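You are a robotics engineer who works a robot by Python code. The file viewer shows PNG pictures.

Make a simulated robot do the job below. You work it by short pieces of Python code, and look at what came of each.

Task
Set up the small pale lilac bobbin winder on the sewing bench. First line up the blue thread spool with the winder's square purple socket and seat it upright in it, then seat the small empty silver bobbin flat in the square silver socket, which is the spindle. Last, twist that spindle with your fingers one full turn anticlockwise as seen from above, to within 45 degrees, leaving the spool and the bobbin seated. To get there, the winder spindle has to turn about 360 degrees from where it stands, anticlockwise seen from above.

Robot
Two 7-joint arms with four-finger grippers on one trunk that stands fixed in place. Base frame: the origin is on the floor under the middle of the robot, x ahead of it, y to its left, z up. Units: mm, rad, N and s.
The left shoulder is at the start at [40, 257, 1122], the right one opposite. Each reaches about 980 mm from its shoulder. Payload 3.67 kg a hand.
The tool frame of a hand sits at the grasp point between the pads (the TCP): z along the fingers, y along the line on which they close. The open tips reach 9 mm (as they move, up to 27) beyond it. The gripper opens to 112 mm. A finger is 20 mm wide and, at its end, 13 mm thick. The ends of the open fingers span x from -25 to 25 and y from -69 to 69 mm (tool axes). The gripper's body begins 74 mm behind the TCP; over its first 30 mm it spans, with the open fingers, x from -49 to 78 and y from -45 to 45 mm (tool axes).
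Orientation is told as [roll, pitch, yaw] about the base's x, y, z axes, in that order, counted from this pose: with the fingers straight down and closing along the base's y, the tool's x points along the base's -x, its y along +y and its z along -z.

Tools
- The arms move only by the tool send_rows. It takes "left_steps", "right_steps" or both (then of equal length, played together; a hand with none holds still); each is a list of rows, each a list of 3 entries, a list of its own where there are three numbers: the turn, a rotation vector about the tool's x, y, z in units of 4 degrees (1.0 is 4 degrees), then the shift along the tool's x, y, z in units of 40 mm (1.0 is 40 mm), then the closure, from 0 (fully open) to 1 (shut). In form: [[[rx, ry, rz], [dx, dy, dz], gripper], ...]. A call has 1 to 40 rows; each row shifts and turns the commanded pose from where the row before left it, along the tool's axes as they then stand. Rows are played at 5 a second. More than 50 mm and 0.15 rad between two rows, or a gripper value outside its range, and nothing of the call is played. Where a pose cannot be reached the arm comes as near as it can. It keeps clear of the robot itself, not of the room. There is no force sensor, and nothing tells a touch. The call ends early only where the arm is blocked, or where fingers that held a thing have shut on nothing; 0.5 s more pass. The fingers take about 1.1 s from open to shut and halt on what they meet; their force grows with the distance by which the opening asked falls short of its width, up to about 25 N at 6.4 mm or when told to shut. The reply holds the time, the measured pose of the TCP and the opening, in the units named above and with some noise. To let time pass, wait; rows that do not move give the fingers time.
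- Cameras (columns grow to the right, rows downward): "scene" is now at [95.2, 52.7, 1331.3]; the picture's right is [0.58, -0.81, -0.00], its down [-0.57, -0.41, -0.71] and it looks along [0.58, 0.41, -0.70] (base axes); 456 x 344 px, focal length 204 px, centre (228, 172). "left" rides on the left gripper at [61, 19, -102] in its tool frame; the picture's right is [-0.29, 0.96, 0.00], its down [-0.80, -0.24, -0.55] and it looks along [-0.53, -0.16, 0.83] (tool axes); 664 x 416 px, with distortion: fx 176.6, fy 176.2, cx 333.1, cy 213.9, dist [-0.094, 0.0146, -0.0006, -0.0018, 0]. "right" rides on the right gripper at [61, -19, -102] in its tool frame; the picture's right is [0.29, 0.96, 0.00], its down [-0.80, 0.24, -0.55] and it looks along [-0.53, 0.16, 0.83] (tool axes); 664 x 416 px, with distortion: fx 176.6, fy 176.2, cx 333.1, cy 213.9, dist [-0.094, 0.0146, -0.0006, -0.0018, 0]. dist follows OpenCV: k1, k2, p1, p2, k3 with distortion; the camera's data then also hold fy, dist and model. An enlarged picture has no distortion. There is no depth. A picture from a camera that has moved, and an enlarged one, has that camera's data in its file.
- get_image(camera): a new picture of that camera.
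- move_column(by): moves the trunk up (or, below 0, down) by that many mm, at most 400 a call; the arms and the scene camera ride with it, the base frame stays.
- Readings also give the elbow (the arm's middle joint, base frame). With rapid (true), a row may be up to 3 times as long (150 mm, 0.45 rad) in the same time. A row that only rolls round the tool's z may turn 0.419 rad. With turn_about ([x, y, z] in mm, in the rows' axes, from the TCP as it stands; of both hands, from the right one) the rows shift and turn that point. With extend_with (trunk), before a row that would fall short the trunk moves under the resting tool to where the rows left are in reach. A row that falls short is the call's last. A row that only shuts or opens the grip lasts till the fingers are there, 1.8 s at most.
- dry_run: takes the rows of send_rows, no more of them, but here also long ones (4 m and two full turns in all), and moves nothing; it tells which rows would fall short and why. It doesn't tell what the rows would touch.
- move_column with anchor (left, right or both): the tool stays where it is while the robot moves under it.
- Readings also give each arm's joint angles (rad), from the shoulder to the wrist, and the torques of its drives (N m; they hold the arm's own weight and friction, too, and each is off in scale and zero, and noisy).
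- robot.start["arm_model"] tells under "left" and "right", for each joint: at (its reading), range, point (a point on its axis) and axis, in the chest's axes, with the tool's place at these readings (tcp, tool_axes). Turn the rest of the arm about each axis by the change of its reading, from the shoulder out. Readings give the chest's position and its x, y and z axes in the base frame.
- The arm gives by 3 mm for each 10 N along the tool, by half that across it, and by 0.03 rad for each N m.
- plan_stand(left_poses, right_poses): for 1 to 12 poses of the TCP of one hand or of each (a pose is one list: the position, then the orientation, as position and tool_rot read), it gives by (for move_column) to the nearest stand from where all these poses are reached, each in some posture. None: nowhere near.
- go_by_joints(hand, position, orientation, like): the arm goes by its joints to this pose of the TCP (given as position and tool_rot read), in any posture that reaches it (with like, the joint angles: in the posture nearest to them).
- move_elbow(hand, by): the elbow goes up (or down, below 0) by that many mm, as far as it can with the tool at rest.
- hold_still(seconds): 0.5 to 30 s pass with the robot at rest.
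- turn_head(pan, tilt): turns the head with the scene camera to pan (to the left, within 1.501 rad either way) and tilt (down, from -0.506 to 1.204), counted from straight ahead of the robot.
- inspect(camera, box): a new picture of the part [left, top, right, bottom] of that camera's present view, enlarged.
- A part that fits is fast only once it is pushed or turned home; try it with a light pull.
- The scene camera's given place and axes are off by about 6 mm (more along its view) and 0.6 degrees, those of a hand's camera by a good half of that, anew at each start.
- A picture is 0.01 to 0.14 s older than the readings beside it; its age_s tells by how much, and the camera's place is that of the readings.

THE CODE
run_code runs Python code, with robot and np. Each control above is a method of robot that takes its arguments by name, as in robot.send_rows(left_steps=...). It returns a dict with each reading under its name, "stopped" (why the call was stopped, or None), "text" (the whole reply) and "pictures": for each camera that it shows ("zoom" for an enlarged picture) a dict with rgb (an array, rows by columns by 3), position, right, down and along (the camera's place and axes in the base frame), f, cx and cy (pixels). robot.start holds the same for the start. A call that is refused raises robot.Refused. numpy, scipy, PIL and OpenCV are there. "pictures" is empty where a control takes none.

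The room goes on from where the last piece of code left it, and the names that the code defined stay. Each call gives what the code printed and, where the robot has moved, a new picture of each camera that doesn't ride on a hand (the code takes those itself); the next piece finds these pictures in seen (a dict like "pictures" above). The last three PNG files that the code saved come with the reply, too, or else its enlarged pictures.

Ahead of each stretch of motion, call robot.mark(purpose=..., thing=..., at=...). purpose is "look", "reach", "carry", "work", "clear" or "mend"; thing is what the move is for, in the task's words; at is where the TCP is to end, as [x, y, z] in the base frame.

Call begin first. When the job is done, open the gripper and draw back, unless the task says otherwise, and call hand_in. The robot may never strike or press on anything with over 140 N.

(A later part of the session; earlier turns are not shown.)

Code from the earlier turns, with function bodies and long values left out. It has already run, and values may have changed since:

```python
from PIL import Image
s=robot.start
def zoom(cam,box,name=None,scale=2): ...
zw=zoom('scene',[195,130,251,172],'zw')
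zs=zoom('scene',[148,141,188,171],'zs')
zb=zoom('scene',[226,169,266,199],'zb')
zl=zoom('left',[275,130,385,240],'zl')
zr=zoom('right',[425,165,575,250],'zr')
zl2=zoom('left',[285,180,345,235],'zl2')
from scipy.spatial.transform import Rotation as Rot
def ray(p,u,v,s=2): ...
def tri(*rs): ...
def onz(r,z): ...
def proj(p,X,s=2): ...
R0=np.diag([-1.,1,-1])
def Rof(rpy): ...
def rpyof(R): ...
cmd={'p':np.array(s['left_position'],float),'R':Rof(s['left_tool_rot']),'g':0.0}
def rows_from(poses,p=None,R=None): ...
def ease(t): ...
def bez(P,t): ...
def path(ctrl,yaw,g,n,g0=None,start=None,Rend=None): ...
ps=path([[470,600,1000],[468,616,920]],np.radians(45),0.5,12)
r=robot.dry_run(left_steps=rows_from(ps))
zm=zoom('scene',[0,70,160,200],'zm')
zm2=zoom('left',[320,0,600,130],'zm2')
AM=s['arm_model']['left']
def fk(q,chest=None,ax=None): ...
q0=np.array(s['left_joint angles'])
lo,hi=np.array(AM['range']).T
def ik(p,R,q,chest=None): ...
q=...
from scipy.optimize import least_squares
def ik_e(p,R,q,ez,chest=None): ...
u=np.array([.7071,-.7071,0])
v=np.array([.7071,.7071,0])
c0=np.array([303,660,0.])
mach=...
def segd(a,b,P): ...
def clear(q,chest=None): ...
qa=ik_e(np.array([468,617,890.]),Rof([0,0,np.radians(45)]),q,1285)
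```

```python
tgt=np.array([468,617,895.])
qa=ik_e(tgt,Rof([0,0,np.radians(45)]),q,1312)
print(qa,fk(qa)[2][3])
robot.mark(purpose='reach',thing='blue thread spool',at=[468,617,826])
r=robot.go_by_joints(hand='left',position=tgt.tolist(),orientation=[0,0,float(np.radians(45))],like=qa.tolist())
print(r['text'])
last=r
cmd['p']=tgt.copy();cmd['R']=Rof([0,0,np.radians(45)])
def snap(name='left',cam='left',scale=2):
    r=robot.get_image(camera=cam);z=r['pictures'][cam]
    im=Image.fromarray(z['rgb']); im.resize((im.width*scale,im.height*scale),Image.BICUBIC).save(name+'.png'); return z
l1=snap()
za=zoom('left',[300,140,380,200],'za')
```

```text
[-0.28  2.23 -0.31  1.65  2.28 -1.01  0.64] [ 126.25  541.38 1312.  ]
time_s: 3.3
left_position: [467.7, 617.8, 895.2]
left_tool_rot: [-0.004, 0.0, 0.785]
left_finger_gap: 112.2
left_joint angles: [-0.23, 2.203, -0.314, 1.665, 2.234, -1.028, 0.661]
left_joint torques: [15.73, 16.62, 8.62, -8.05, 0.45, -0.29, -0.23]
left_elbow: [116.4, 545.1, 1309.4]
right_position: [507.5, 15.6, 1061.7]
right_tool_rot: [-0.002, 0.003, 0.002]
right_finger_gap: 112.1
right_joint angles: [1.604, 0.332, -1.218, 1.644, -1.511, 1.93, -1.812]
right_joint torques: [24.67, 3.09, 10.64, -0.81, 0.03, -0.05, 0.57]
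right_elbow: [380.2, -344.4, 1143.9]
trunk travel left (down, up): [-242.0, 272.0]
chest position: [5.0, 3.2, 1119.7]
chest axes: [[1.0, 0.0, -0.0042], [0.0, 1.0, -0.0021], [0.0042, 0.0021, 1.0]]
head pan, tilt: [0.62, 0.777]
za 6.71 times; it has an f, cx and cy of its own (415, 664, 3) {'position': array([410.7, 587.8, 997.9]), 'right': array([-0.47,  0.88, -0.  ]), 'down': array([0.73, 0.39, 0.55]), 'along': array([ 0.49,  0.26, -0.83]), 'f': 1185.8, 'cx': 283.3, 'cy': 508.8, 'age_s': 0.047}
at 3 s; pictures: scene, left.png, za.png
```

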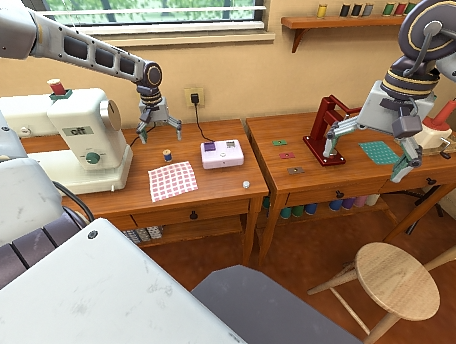

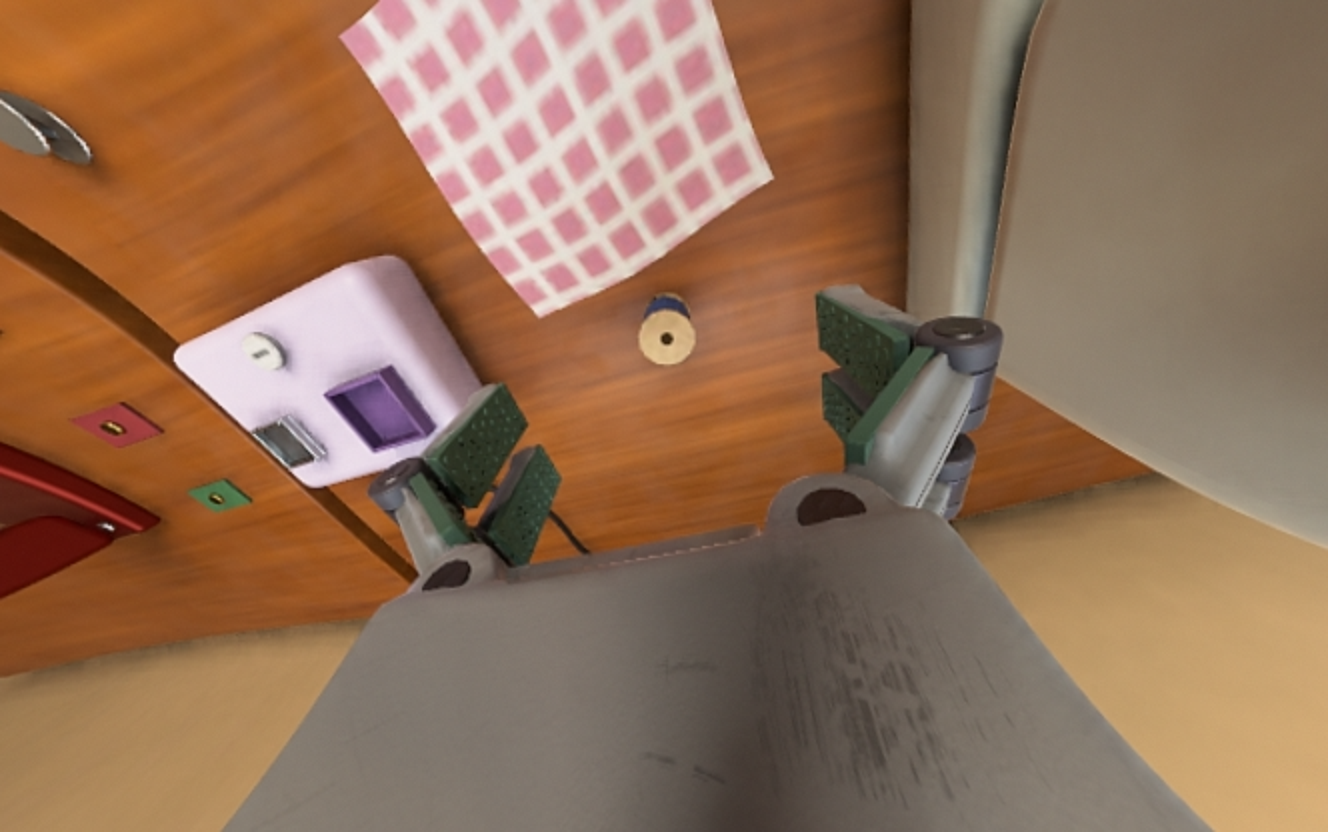

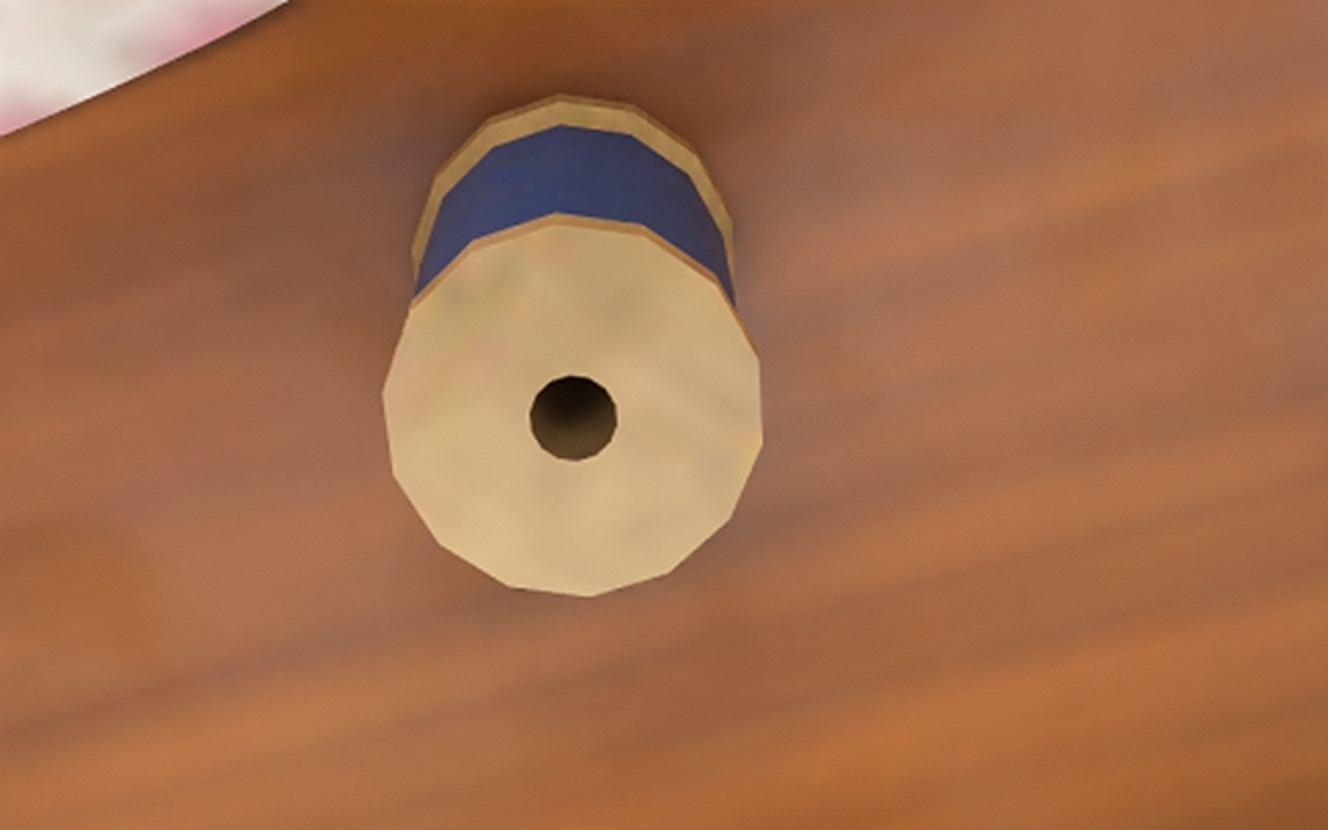

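```python
zb1=zoom('left',[110,155,225,245],'zb1')
zf1=zoom('left',[225,130,445,260],'zf1')
zs1=zoom('scene',[125,105,205,170],'zs1',3)
```

```text
zb1 4.00 times; it has an f, cx and cy of its own (415, 664, 3) {'position': array([410.7, 587.8, 997.9]), 'right': array([-0.47,  0.88, -0.  ]), 'down': array([0.73, 0.39, 0.55]), 'along': array([ 0.49,  0.26, -0.83]), 'f': 706.4, 'cx': 1067.7, 'cy': 270.7, 'age_s': 0.047}
zf1 2.85 times; it has an f, cx and cy of its own (415, 664, 3) {'position': array([410.7, 587.8, 997.9]), 'right': array([-0.47,  0.88, -0.  ]), 'down': array([0.73, 0.39, 0.55]), 'along': array([ 0.49,  0.26, -0.83]), 'f': 502.5, 'cx': 324.1, 'cy': 265.7, 'age_s': 0.047}
zs1 5.29 times; it has an f, cx and cy of its own (344, 456, 3) {'position': array([  95.5,   52.6, 1331. ]), 'right': array([ 0.58, -0.81, -0.  ]), 'down': array([-0.57, -0.41, -0.71]), 'along': array([ 0.58,  0.41, -0.7 ]), 'f': 1077.7, 'cx': 561.4, 'cy': 354.6, 'age_s': 0.02}
at 3 s; pictures: zb1.png, zf1.png, zs1.png
```

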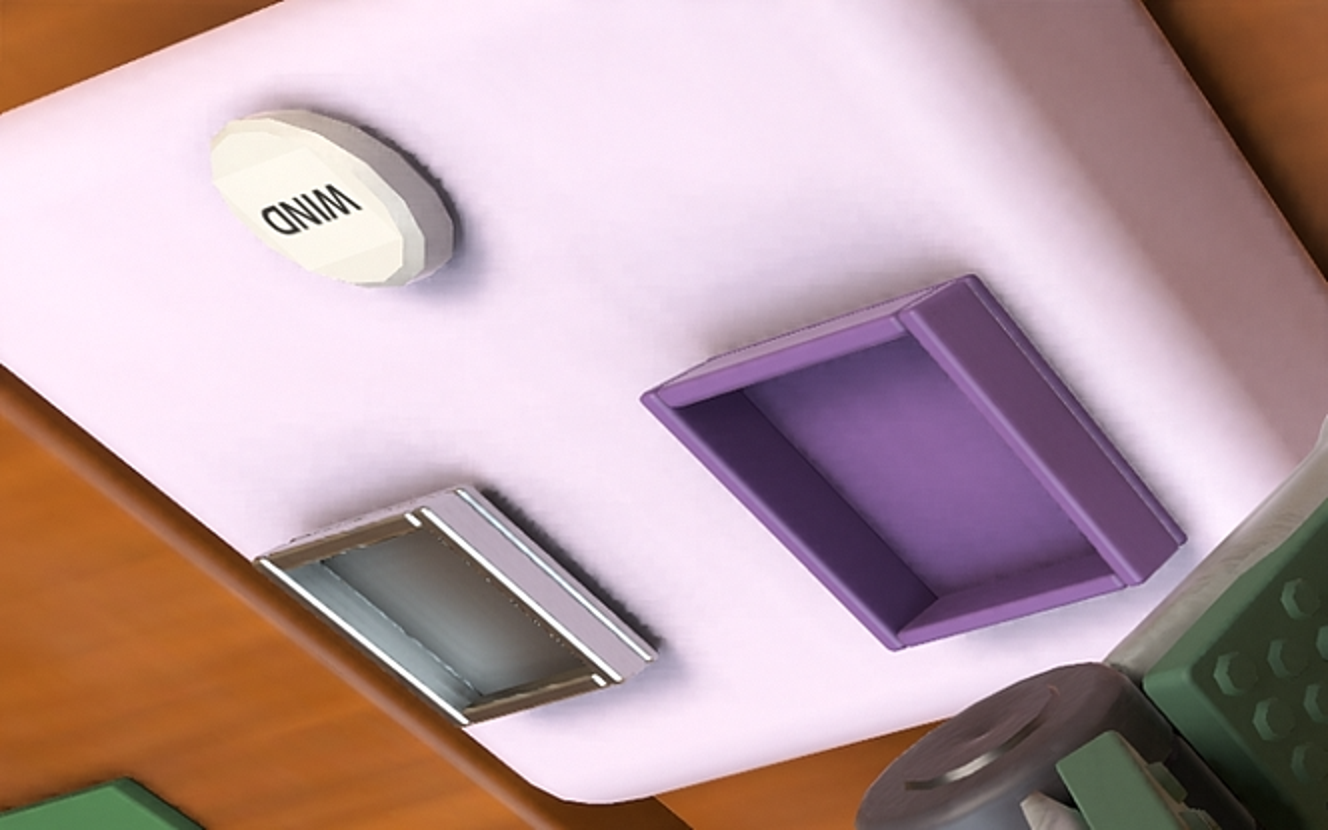

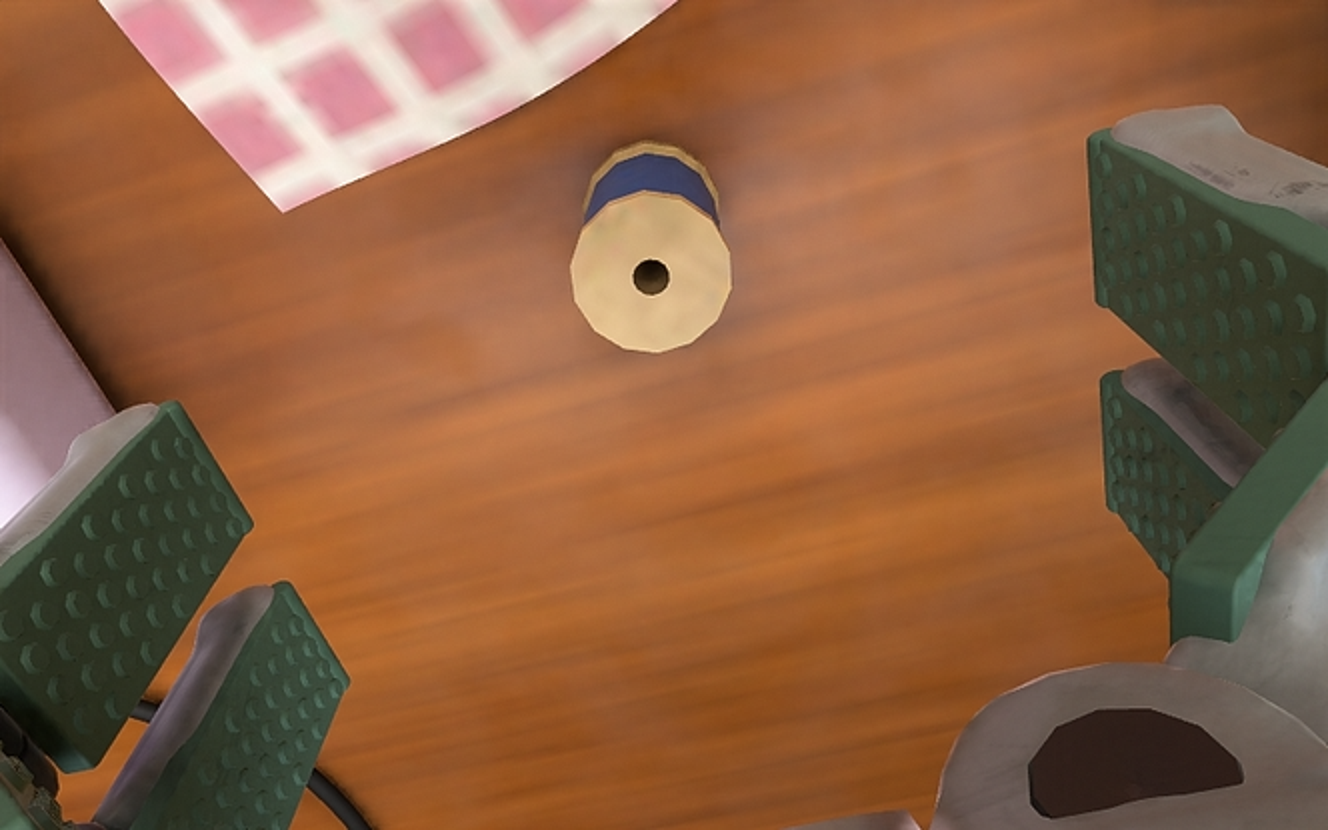

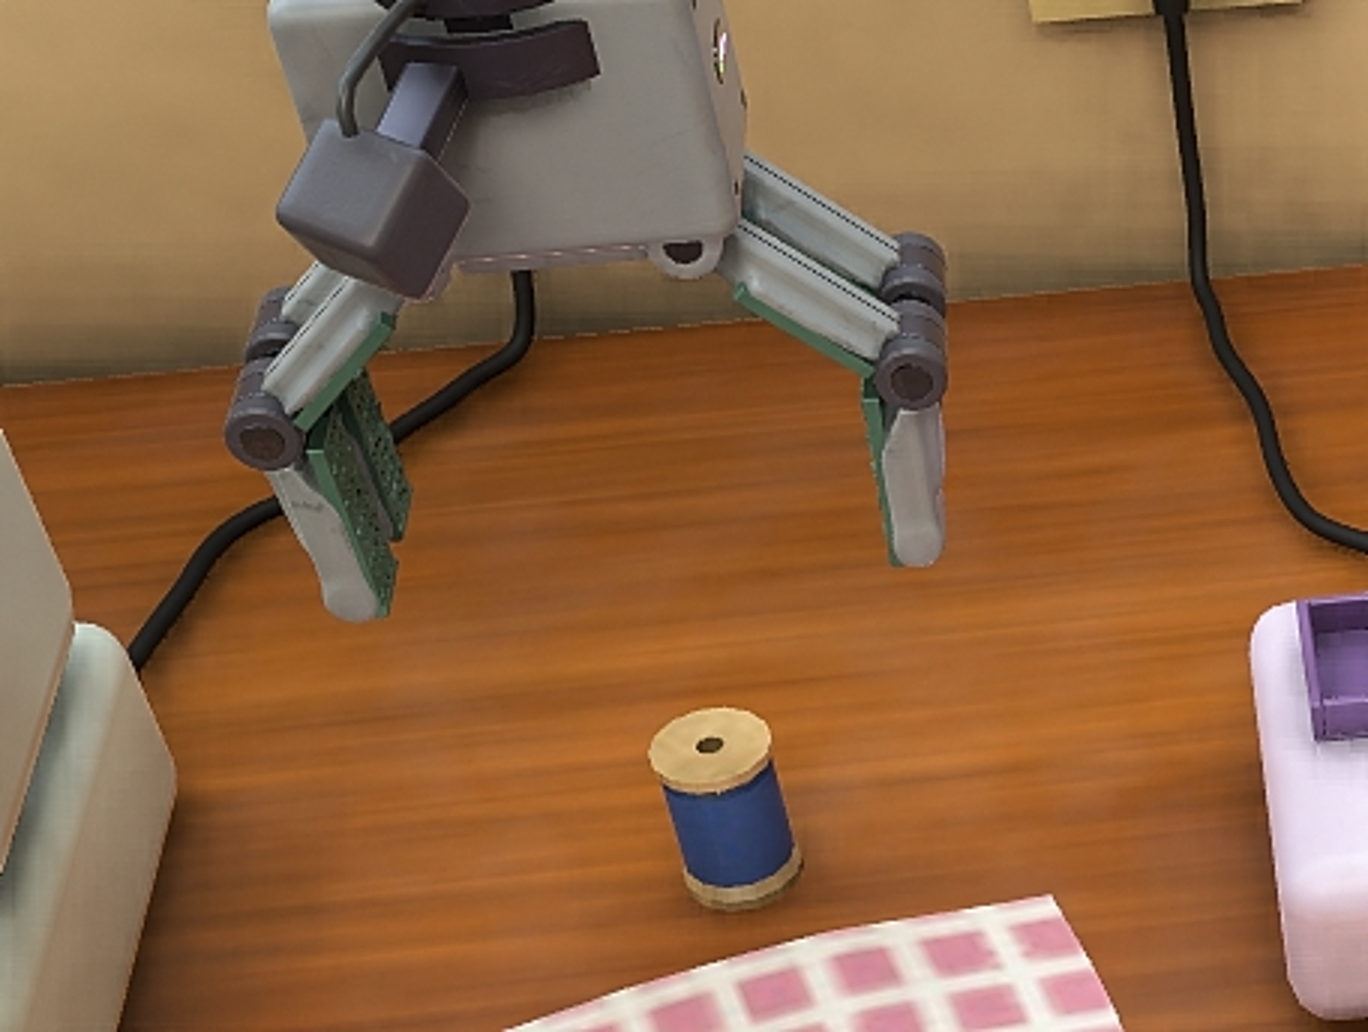

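```python
ST={0:(np.array(s['left_position']),Rof(s['left_tool_rot'])),1:(np.array(last['left_position']),Rof(last['left_tool_rot']))}
OBS=[] # (cam, station, pic, name, u,v, scale, sigma_px)
def ob(cam,st,p,name,u,v,sc=2,sig=2.0): OBS.append((cam,st,p,name,u/sc,v/sc,sig/sc))
def obs(cam,st,p,d,sc=2,sig=2.0):
    for k,(a,b) in d.items(): ob(cam,st,p,k,a,b,sc,sig)
obs('scene',0,zs,{'spool':(426,252)});obs('scene',0,zb,{'bob':(466,334)})
obs('scene',0,zw,{'btn':(455,391),'PBL':(141,212),'PBR':(318,195),'PFR':(338,302),'PFL':(155,321),'SBL':(508,197),'SBR':(637,185),'SFR':(662,263),'SFL':(530,277)})
obs('left',0,zl,{'spool':(870,138),'cloth':(694,271)},sig=1.5)
obs('left',0,zl2,{'btn':(401,396),'PBL':(916,306),'PBR':(811,477),'PFR':(601,383),'PFL':(696,203),'SBL':(678,636),'SBR':(611,745),'SFR':(466,687),'SFL':(526,573)})
obs('right',0,zr,{'spool':(1178,397),'bob':(121,261),'btn':(461,535),'cloth':(777,378),'PBL':(697,623),'PBR':(553,666),'PFR':(553,579),'PFL':(704,533)})
obs('left',1,za,{'spool':(573,418)})
obs('left',1,zf1,{'cloth':(283,212)})
obs('left',1,zb1,{'btn':(310,210),'PFR':(639,398),'PBR':(893,652),'PBL':(1138,587),'PFL':(906,308),'SFR':(253,560),'SBR':(462,727),'SBL':(621,683),'SFL':(424,506)},sig=3)
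obs('scene',1,zs1,{'spool':(709,745),'cloth':(1052,896)},3)
# finger tips: name ('F',x,side,gapkey)
GAP={'open':112.2}
obs('left',1,zf1,{('F',25,-1,'open'):(177,401),('F',5,-1,'open'):(255,527),('F',-5,-1,'open'):(289,581),('F',-25,-1,'open'):(351,684),('F',25,1,'open'):(1087,135),('F',5,1,'open'):(1095,304),('F',-5,1,'open'):(1100,376),('F',-25,1,'open'):(1106,510)},sig=3)
obs('scene',1,zs1,{('F',25,-1,'open'):(891,566),('F',25,1,'open'):(387,616)},3,3)
CAMS=['scene','left','right']
def campose(p,m,n):
    C=np.c_[p['right'],p['down'],p['along']]
    U,_,Vt=np.linalg.svd(C);C=U@Vt
    return p['position']+C@(m[:3]+n[:3]),C@Rot.from_rotvec((m[3:]+n[3:])/1000).as_matrix()
def BA(verbose=True):
    global MO,NO,PT,FZ
    names=sorted({o[3] for o in OBS if isinstance(o[3],str)})
    keys=sorted({(o[0],o[1]) for o in OBS}); gk=sorted(GAP)
    X0=[]
    for nme in names:
        X0+=list(tri(*[ray(o[2],o[4],o[5],1) for o in OBS if o[3]==nme])[0])
    x0=np.r_[np.zeros(18+6*len(keys)),np.ravel([[9 if k=='open' else 26,0] for k in gk]),X0]
    def un(x):
        i=18+6*len(keys)
        return ({c:x[6*j:6*j+6] for j,c in enumerate(CAMS)},{k:x[18+6*j:24+6*j] for j,k in enumerate(keys)},{k:x[i+2*j:i+2*j+2] for j,k in enumerate(gk)},{n:x[i+2*len(gk)+3*j:i+2*len(gk)+3*j+3] for j,n in enumerate(names)})
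    def f(x):
        M,N,F,P=un(x);res=[]
        for cam,st,p,nme,a,b,sg in OBS:
            o,C=campose(p,M[cam],N[(cam,st)])
            if isinstance(nme,str):X=P[nme]
            else:
                X=ST[st][0]+ST[st][1]@np.array([nme[1],nme[2]*(GAP[nme[3]]/2+F[nme[3]][1]),F[nme[3]][0]])
                if cam=='left': o,C=campose(p,M[cam],np.zeros(6))
            w=C.T@(X-o)
            res+=[(p['cx']+p['f']*w[0]/w[2]-a)/sg,(p['cy']+p['f']*w[1]/w[2]-b)/sg]
        for c in CAMS:
            k=1 if c=='scene' else .55
            res+=list(M[c]/(k*np.array([4,4,6,7,7,7])))
        for k in keys: res+=list(N[k]/np.array([.3,.3,.3,1.2,1.2,1.2]))
        res.append((F['open'][0]-9)/0.5)
        for k in gk: res.append(F[k][1]/0.7)
        return np.array(res)
    r=least_squares(f,x0,loss='soft_l1',f_scale=1.5)
    MO,NO,FZ,PT=un(r.x)
    sd=un(np.sqrt(np.diag(np.linalg.pinv(r.jac.T@r.jac))))
    if verbose:
        print('rms',np.sqrt(np.mean(r.fun**2)),'max',np.abs(r.fun).max())
        for c in CAMS: print(c,MO[c],sd[0][c])
        print(FZ,sd[2])
        for n in names: print(n,PT[n],sd[3][n])
        for i,o in enumerate(OBS):
            if np.abs(r.fun[2*i:2*i+2]).max()>2.5: print('  big',o[0],o[1],o[3],r.fun[2*i:2*i+2])
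def cor(p,cam,st=None):
    o,C=campose(p,MO[cam],NO.get((cam,st),np.zeros(6)));q=dict(p);q.update(position=o,right=C[:,0],down=C[:,1],along=C[:,2]);return q
BA()
for k in 'PS':
    c=np.array([PT[k+x] for x in ['FL','FR','BR','BL']]);print(k,c.mean(0),np.linalg.norm(c-np.roll(c,1,0),axis=1),np.degrees(np.arctan2(*(c-np.roll(c,1,0))[:,1::-1].T)))
```

```text
rms 0.4205043773884911 max 1.493735237516489
scene [ 0.52 -2.05  3.34  0.59 -1.58 -0.29] [2.95 3.   2.58 3.96 3.79 2.83]
left [-1.2   1.92 -3.44  1.11 -2.58 -5.75] [0.41 0.42 0.8  2.09 2.52 1.94]
right [-2.39 -0.8   0.35  2.43 -0.47  0.57] [2.09 1.63 2.23 3.48 2.92 2.65]
{'open': array([9.08, 0.21])} {'open': array([0.49, 0.31])}
PBL [578.47 517.31 841.72] [0.83 0.62 1.08]
PBR [608.99 487.09 840.88] [0.93 0.68 1.12]
PFL [547.56 486.29 841.58] [0.76 0.62 1.04]
PFR [578.21 456.33 841.01] [0.84 0.68 1.08]
SBL [638.33 449.77 838.54] [1.1  0.77 1.25]
SBR [661.27 427.   837.85] [1.21 0.83 1.31]
SFL [615.69 426.63 838.09] [1.05 0.78 1.22]
SFR [638.63 404.09 837.97] [1.13 0.84 1.27]
bob [531.93 284.28 790.98] [1.28 1.32 2.02]
btn [572.78 417.71 836.19] [0.86 0.74 1.11]
cloth [505.59 545.09 780.18] [0.72 0.61 1.21]
spool [467.3  616.21 821.3 ] [0.56 0.55 1.15]
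P [578.31 486.76 841.3 ] [43.79 42.87 43.52 42.96] [-134.89  -44.35   44.99  135.29]
S [638.48 426.87 838.11] [32.37 32.16 32.2  32.33] [-134.37  -44.5    45.34  135.21]
at 3 s; pictures: none, as the robot has not moved
```

```python
def zon(r,xy):
    o,d=r; t=((np.array(xy[:2])-o[:2])@d[:2])/(d[:2]@d[:2]); X=o+t*d; return X[2],np.linalg.norm(X[:2]-xy[:2])
c1=cor(zb1,'left',1)
print('P bottom',zon(ray(c1,977,274),PT['PFL']),zon(ray(c1,1187,542),PT['PBL']))
ifr=onz(ray(c1,672,408),841.1); ibr=onz(ray(c1,898,634),841.1); print(ifr,ibr,np.linalg.norm(ifr-ibr))
print('P floor',zon(ray(c1,742,389),ifr),zon(ray(c1,938,597),ibr))
print('S bottom',zon(ray(c1,474,486),PT['SFL']),zon(ray(c1,658,657),PT['SBL']))
ifr=onz(ray(c1,283,569),838.0); ibr=onz(ray(c1,464,709),838.0); print(ifr,ibr,np.linalg.norm(ifr-ibr))
print('S floor',zon(ray(c1,322,561),ifr),zon(ray(c1,482,696),ibr))
# finger hinges in tool frame (plane x=+25)
cs=cor(zs1,'scene',1)
def ontool(r,st,axis,val):
    p,R=ST[st];o=R.T@(r[0]-p);d=R.T@r[1];return o+d*(val-o[axis])/d[axis]
for px in [(683,252),(912,380),(262,440)]: print(ontool(ray(cs,*px,3),1,0,25))
cl=cor(l1,'left',1)
for px in [(832,505),(446,574),(960,328),(391,481)]: print(ontool(ray(cl,*px),1,0,25))
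ca=cor(za,'left',1)
print('spool d',np.linalg.norm(onz(ray(ca,383,395),821.3)-onz(ray(ca,764,442),821.3)))
vt=onz(ray(ca,556,224),821.3);print('spool bottom',zon(ray(ca,561,93),vt))
```

```text
P bottom (np.float64(829.458863433069), np.float64(0.706636225977562)) (np.float64(830.2090361024439), np.float64(0.35883188715031633))
[578.04 460.04 841.1 ] [604.82 487.66 841.1 ] 38.47082510831008
P floor (np.float64(832.3278116818858), np.float64(1.973709630719351)) (np.float64(832.477790304659), np.float64(0.4090134022752936))
S bottom (np.float64(831.4982733906876), np.float64(0.6420151481751702)) (np.float64(832.1909006002855), np.float64(0.011391681949265486))
[637.94 407.69 838.  ] [656.56 427.85 838.  ] 27.436046995866885
S floor (np.float64(834.1552353780997), np.float64(1.3586008766475408)) (np.float64(835.0578526898294), np.float64(0.13301763436788325))
[ 25.   -27.86 -75.4 ]
[ 25.   -69.51 -39.2 ]
[ 25.    69.15 -39.53]
[ 25.    28.48 -75.68]
[ 25.   -30.44 -75.09]
[ 25.    70.82 -37.93]
[ 25.   -69.63 -41.28]
spool d 30.072341758381473
spool bottom (np.float64(778.313581167504), np.float64(0.012852439244021121))
at 3 s; pictures: none, as the robot has not moved
```

```python
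def send(ps,**kw):
    global last
    r=robot.send_rows(left_steps=rows_from(ps),**kw)
    last=r
    cmd['p']=np.array(ps[-1][0],float);cmd['R']=ps[-1][1];cmd['g']=ps[-1][2]
    print('stopped',r['stopped'],'t',r['time_s'],'pos',r['left_position'],'rot',r['left_tool_rot'],'gap',r['left_finger_gap'])
    print(' q',r['left_joint angles'],'tau',r['left_joint torques'],'elbow',r['left_elbow'],'chest',r['chest position'])
    if r['stopped']: print(r['text'])
    return r
def station(k): ST[k]=(np.array(last['left_position'],float),Rof(last['left_tool_rot']))
def hold(g,n=1,start=None):
    st=start or cmd
    return [(st['p'].copy(),st['R'].copy(),g)]*n
def endof(ps): return {'p':np.array(ps[-1][0],float),'R':ps[-1][1],'g':ps[-1][2]}
robot.mark(purpose='reach',thing='blue thread spool',at=[467.3,616.2,824])
r=send(path([[467.3,616.0,824]],np.radians(45),0.5,6))
print(r['text']); print(r['pictures'].keys())
station(2)
print(clear(np.array(r['left_joint angles']),r['chest position']))
zf2=zoom('left',[270,140,400,240],'zf2')
zs2=zoom('scene',[135,125,205,177],'zs2',3)
```

```text
stopped None t 5.0 pos [468.3, 616.4, 823.5] rot [0.002, 0.004, 0.784] gap 55.7
 q [-0.4, 2.143, -0.257, 1.644, 2.182, -0.916, 0.688] tau [17.72, 16.01, 8.17, -7.57, 0.46, -0.22, -0.24] elbow [139.1, 554.3, 1278.6] chest [5.2, 3.2, 1119.8]
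time_s: 5.0
left_position: [468.3, 616.4, 823.5]
left_tool_rot: [0.002, 0.004, 0.784]
left_finger_gap: 55.7
left_joint angles: [-0.4, 2.143, -0.257, 1.644, 2.182, -0.916, 0.688]
left_joint torques: [17.72, 16.01, 8.17, -7.57, 0.46, -0.22, -0.24]
left_elbow: [139.1, 554.3, 1278.6]
right_position: [508.1, 15.9, 1062.0]
right_tool_rot: [-0.002, 0.003, 0.002]
right_finger_gap: 112.1
right_joint angles: [1.606, 0.33, -1.218, 1.642, -1.511, 1.93, -1.813]
right_joint torques: [24.84, 2.85, 11.43, -0.46, -0.03, 0.05, 0.62]
right_elbow: [380.2, -344.4, 1143.9]
left joints allow a turn about the tool's z of: [3.84, -2.618]
trunk travel left (down, up): [-242.0, 272.0]
chest position: [5.2, 3.2, 1119.8]
chest axes: [[1.0, 0.0, -0.0044], [0.0, 1.0, -0.0021], [0.0044, 0.0021, 1.0]]
head pan, tilt: [0.62, 0.777]
dict_keys([])
(np.float64(100.07447449826466), np.float64(124.06802716217389))
zf2 4.03 times; it has an f, cx and cy of its own (415, 664, 3) {'position': array([411.8, 586.6, 927.2]), 'right': array([-0.47,  0.88,  0.  ]), 'down': array([0.74, 0.39, 0.55]), 'along': array([ 0.49,  0.26, -0.83]), 'f': 711.5, 'cx': 323.0, 'cy': 307.7, 'age_s': 0.029}
zs2 6.52 times; it has an f, cx and cy of its own (344, 456, 3) {'position': array([  95.8,   52.6, 1331. ]), 'right': array([ 0.58, -0.81, -0.  ]), 'down': array([-0.57, -0.41, -0.71]), 'along': array([ 0.58,  0.41, -0.7 ]), 'f': 1326.6, 'cx': 605.8, 'cy': 308.8, 'age_s': 0.035}
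at 5 s; pictures: scene, zf2.png, zs2.png
```

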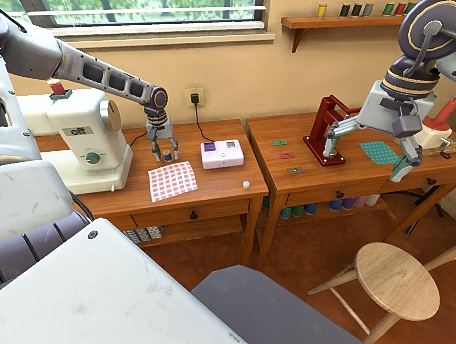

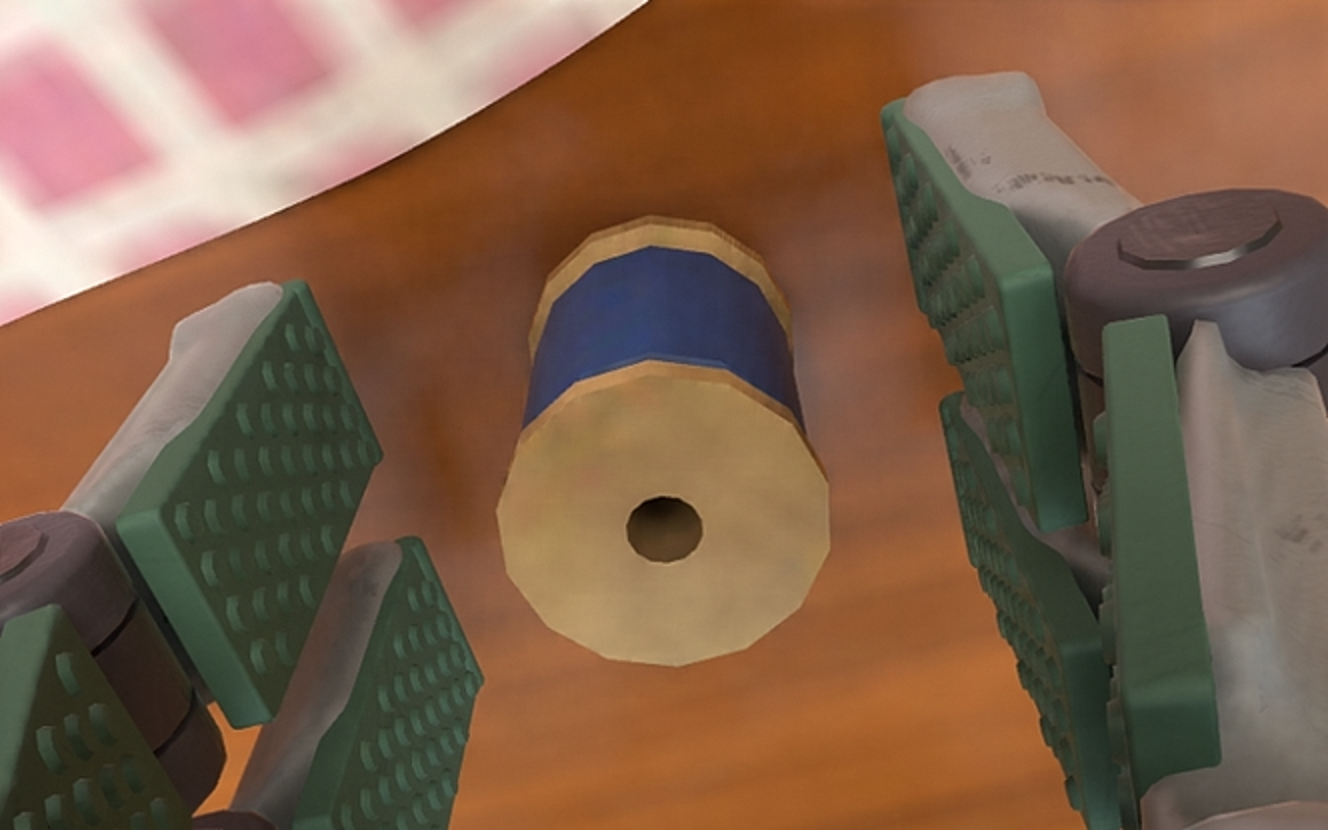

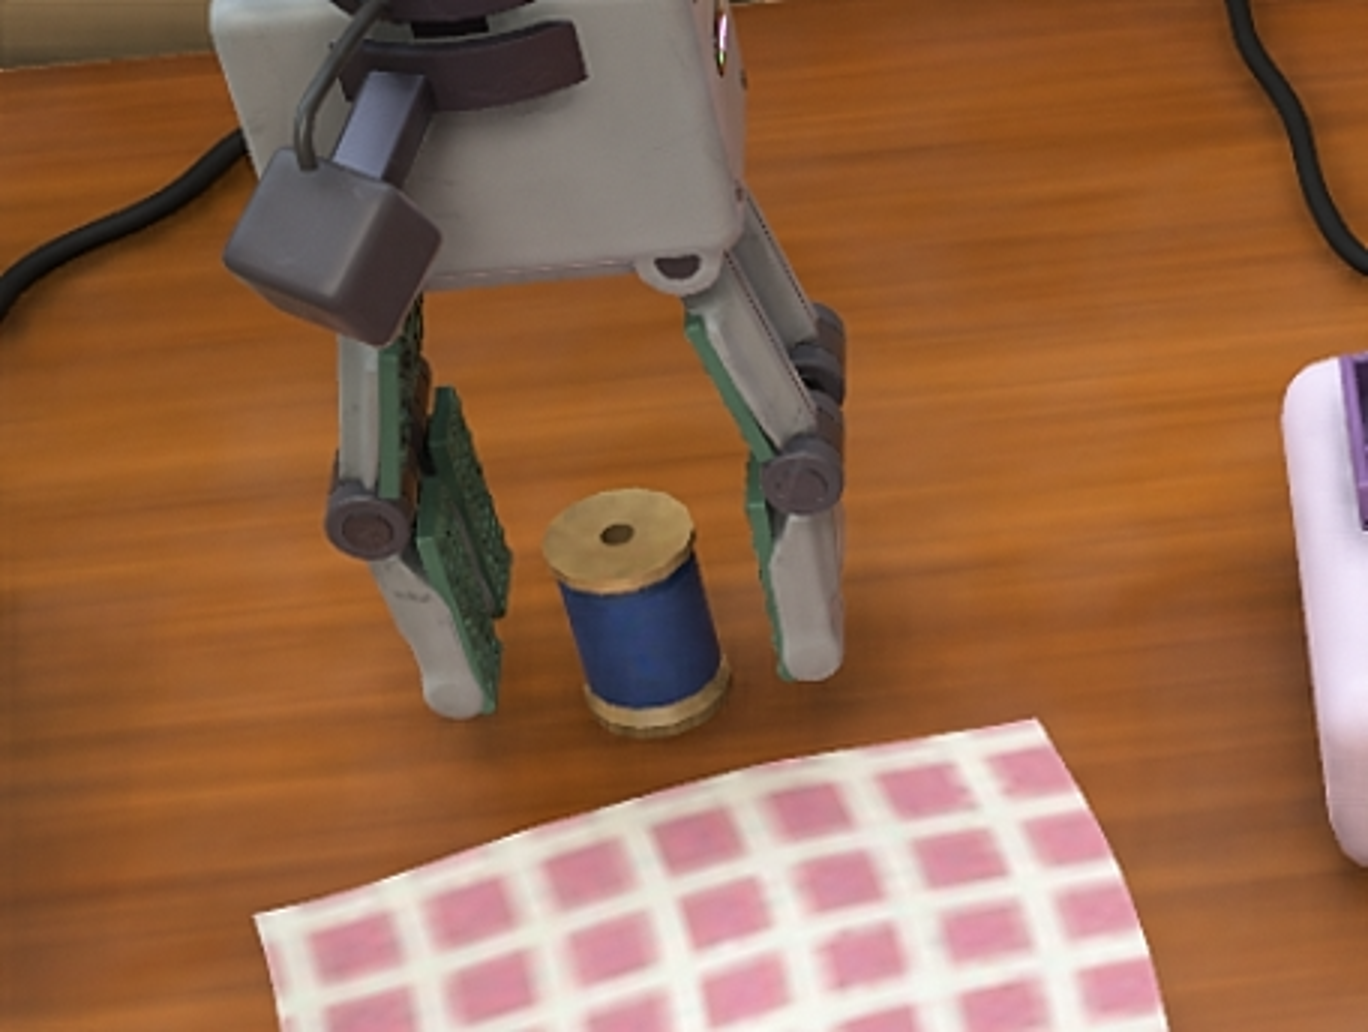

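```python
GAP['g56']=55.7
obs('left',2,zf2,{'spool':(665,529)})
obs('left',2,zf2,{('F',25,-1,'g56'):(305,280),('F',5,-1,'g56'):(383,458),('F',-5,-1,'g56'):(419,536),('F',-25,-1,'g56'):(485,683),('F',25,1,'g56'):(880,106),('F',-5,1,'g56'):(938,399)},sig=3)
obs('scene',2,zs2,{'spool':(616,534),'cloth':(1035,718)},3)
obs('scene',2,zs2,{('F',25,-1,'g56'):(780,682),('F',25,1,'g56'):(495,713)},3,3)
BA()
print('spool in tool',ST[2][1].T@(PT['spool']-ST[2][0]))
r=send(hold(1.0))
station(3)
zf3=zoom('left',[270,140,400,240],'zf3')
zs3=zoom('scene',[135,125,205,177],'zs3',3)
```

```text
rms 0.405530049001675 max 1.2930507761064636
scene [ 0.58 -1.98  3.96  0.56 -2.14  0.71] [2.93 2.94 2.42 3.78 3.69 2.61]
left [-1.1   1.97 -3.44  1.65 -2.93 -4.98] [0.35 0.41 0.69 1.93 2.22 1.74]
right [-2.03 -0.97  0.43  2.78 -0.18  0.99] [1.98 1.64 2.21 3.54 2.87 2.64]
{'g56': array([24.56,  0.29]), 'open': array([9.07, 0.22])} {'g56': array([0.65, 0.17]), 'open': array([0.49, 0.26])}
PBL [578.12 517.39 841.89] [0.69 0.51 0.93]
PBR [608.6  487.17 841.02] [0.78 0.58 0.97]
PFL [547.22 486.41 841.75] [0.62 0.51 0.9 ]
PFR [577.83 456.44 841.14] [0.7  0.57 0.93]
SBL [637.87 449.85 838.66] [0.95 0.66 1.08]
SBR [660.77 427.09 837.96] [1.04 0.72 1.13]
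SFL [615.25 426.75 838.21] [0.9  0.68 1.06]
SFR [638.14 404.21 838.08] [0.97 0.73 1.1 ]
bob [531.59 284.66 790.98] [1.2  1.21 1.91]
btn [572.38 417.85 836.32] [0.71 0.62 0.95]
cloth [505.33 545.2  780.58] [0.55 0.49 0.98]
spool [467.08 616.26 821.61] [0.41 0.39 0.9 ]
spool in tool [0.96 0.75 1.9 ]
stopped None t 5.8 pos [467.7, 616.5, 823.4] rot [0.002, 0.002, 0.784] gap 26.8
 q [-0.396, 2.143, -0.26, 1.648, 2.178, -0.913, 0.691] tau [17.13, 15.85, 7.84, -7.43, 0.56, -0.21, -0.23] elbow [139.3, 556.6, 1277.4] chest [5.2, 3.3, 1119.8]
zf3 4.03 times; it has an f, cx and cy of its own (415, 664, 3) {'position': array([412.2, 586.6, 927.1]), 'right': array([-0.47,  0.88,  0.  ]), 'down': array([0.73, 0.39, 0.55]), 'along': array([ 0.49,  0.26, -0.83]), 'f': 711.5, 'cx': 323.0, 'cy': 307.7, 'age_s': 0.027}
zs3 6.52 times; it has an f, cx and cy of its own (344, 456, 3) {'position': array([  95.8,   52.7, 1331. ]), 'right': array([ 0.58, -0.81, -0.  ]), 'down': array([-0.57, -0.41, -0.71]), 'along': array([ 0.58,  0.41, -0.7 ]), 'f': 1326.6, 'cx': 605.8, 'cy': 308.8, 'age_s': 0.033}
at 6 s; pictures: scene, zf3.png, zs3.png
```

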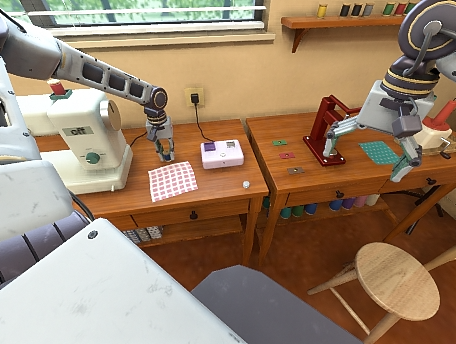

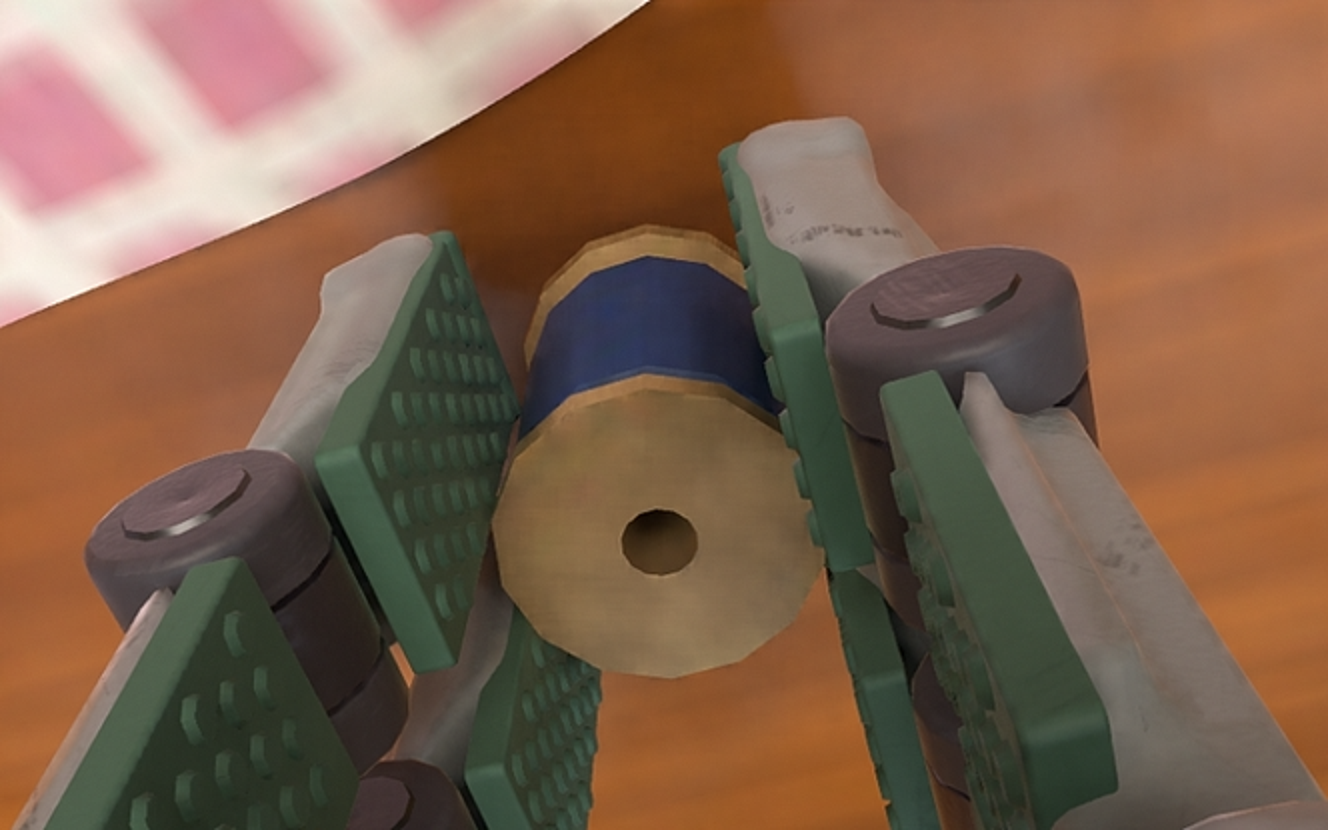

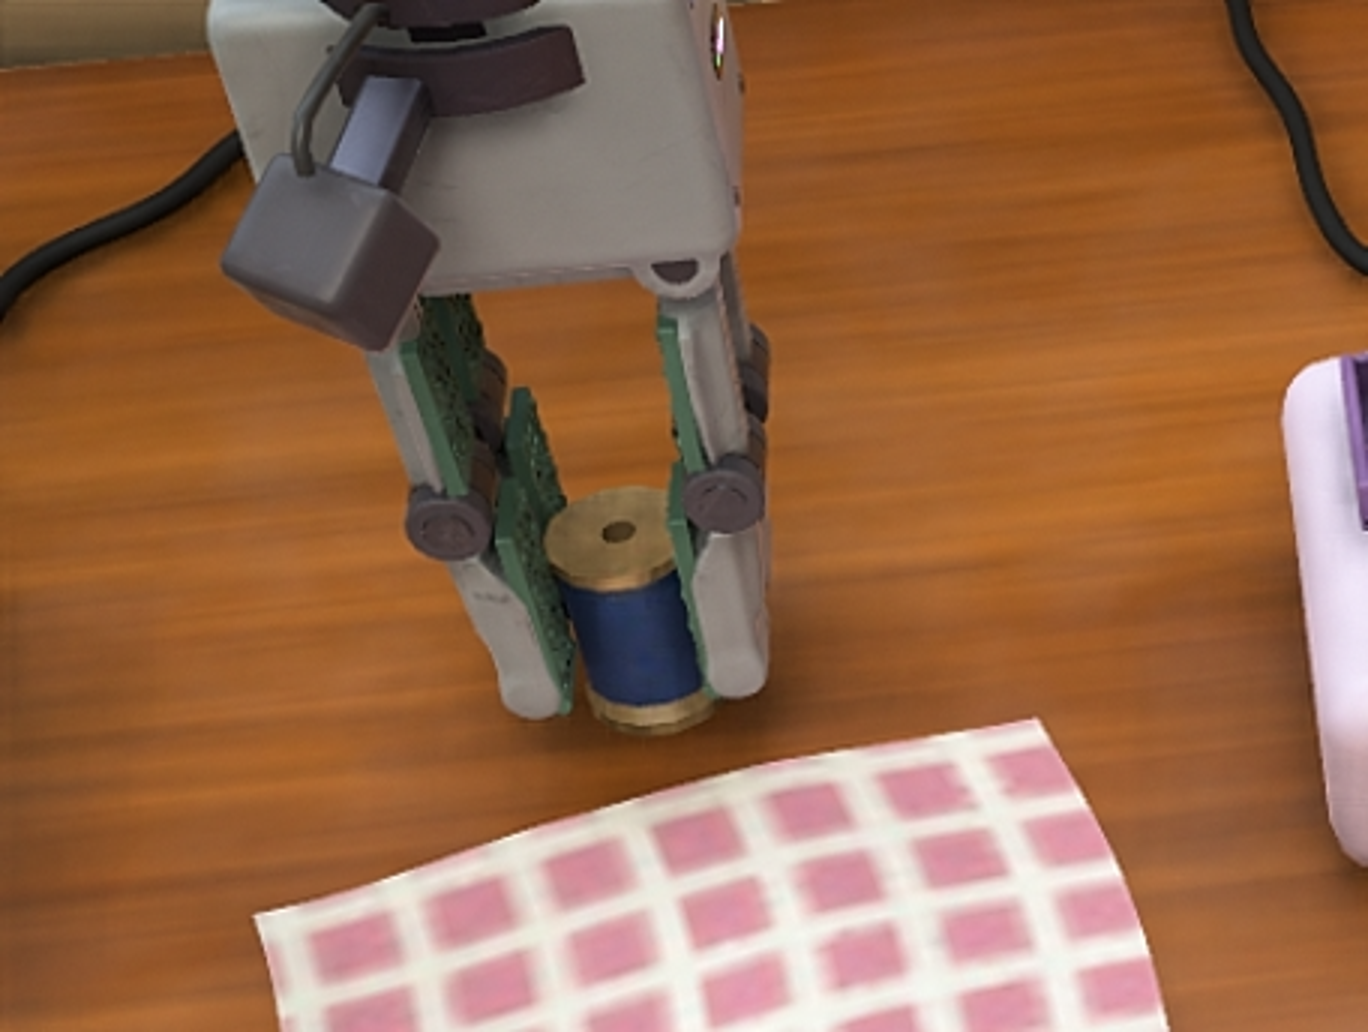

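```python
Pc=np.mean([PT['P'+x] for x in ['FL','FR','BR','BL']],0);print(Pc)
robot.mark(purpose='carry',thing='blue thread spool',at=[float(Pc[0]),float(Pc[1]),876.0])
ps=path([[467.3,616,935],[Pc[0],Pc[1],955],[Pc[0],Pc[1],898]],np.radians(45),1.0,11)
for p_,_,_ in ps: print(p_,np.linalg.norm(p_[:2]-Pc[:2]))
r=send(ps);station(4)
zf4=zoom('left',[270,140,400,240],'zf4')
zw4=zoom('left',[195,120,330,250],'zw4')
zs4=zoom('scene',[185,115,250,164],'zs4',3)
```

```text
[577.94 486.85 841.45]
[467.4  615.89 829.65] 169.91254346235652
[468.71 614.35 844.99] 167.8949301130714
[473.67 608.57 866.78] 160.2751095552942
[484.37 596.07 890.06] 143.8189340614379
[500.62 577.1  909.73] 118.83988423345471
[520.24 554.21 922.94] 88.69303655924423
[540.6  530.44 928.73] 57.39970745869087
[559.1  508.84 926.71] 28.959590507102412
[572.51 493.19 916.73] 8.341785841388875
[577.56 487.3  903.61] 0.5898587939218674
[577.94 486.85 898.  ] 0.0
stopped None t 8.5 pos [577.4, 486.4, 896.9] rot [0.0, 0.002, 0.784] gap 26.8
 q [-0.648, 2.318, 0.19, 1.564, 2.239, -1.07, 0.925] tau [25.89, 10.17, 8.34, -7.54, 0.39, -0.1, -0.22] elbow [210.6, 508.7, 1298.4] chest [5.7, 1.4, 1120.4]
zf4 4.03 times; it has an f, cx and cy of its own (415, 664, 3) {'position': array([521.3, 456.4, 999.2]), 'right': array([-0.47,  0.88, -0.  ]), 'down': array([0.73, 0.39, 0.55]), 'along': array([ 0.49,  0.26, -0.83]), 'f': 711.5, 'cx': 323.0, 'cy': 307.7, 'age_s': 0.037}
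zw4 2.95 times; it has an f, cx and cy of its own (415, 664, 3) {'position': array([521.3, 456.4, 999.2]), 'right': array([-0.47,  0.88, -0.  ]), 'down': array([0.73, 0.39, 0.55]), 'along': array([ 0.49,  0.26, -0.83]), 'f': 521.5, 'cx': 557.4, 'cy': 301.2, 'age_s': 0.037}
zs4 7.02 times; it has an f, cx and cy of its own (344, 456, 3) {'position': array([  96.4,   52.2, 1331.4]), 'right': array([ 0.58, -0.81, -0.  ]), 'down': array([-0.57, -0.41, -0.71]), 'along': array([ 0.58,  0.41, -0.7 ]), 'f': 1428.6, 'cx': 301.7, 'cy': 400.0, 'age_s': 0.043}
at 8 s; pictures: scene, zf4.png, zw4.png, zs4.png
```

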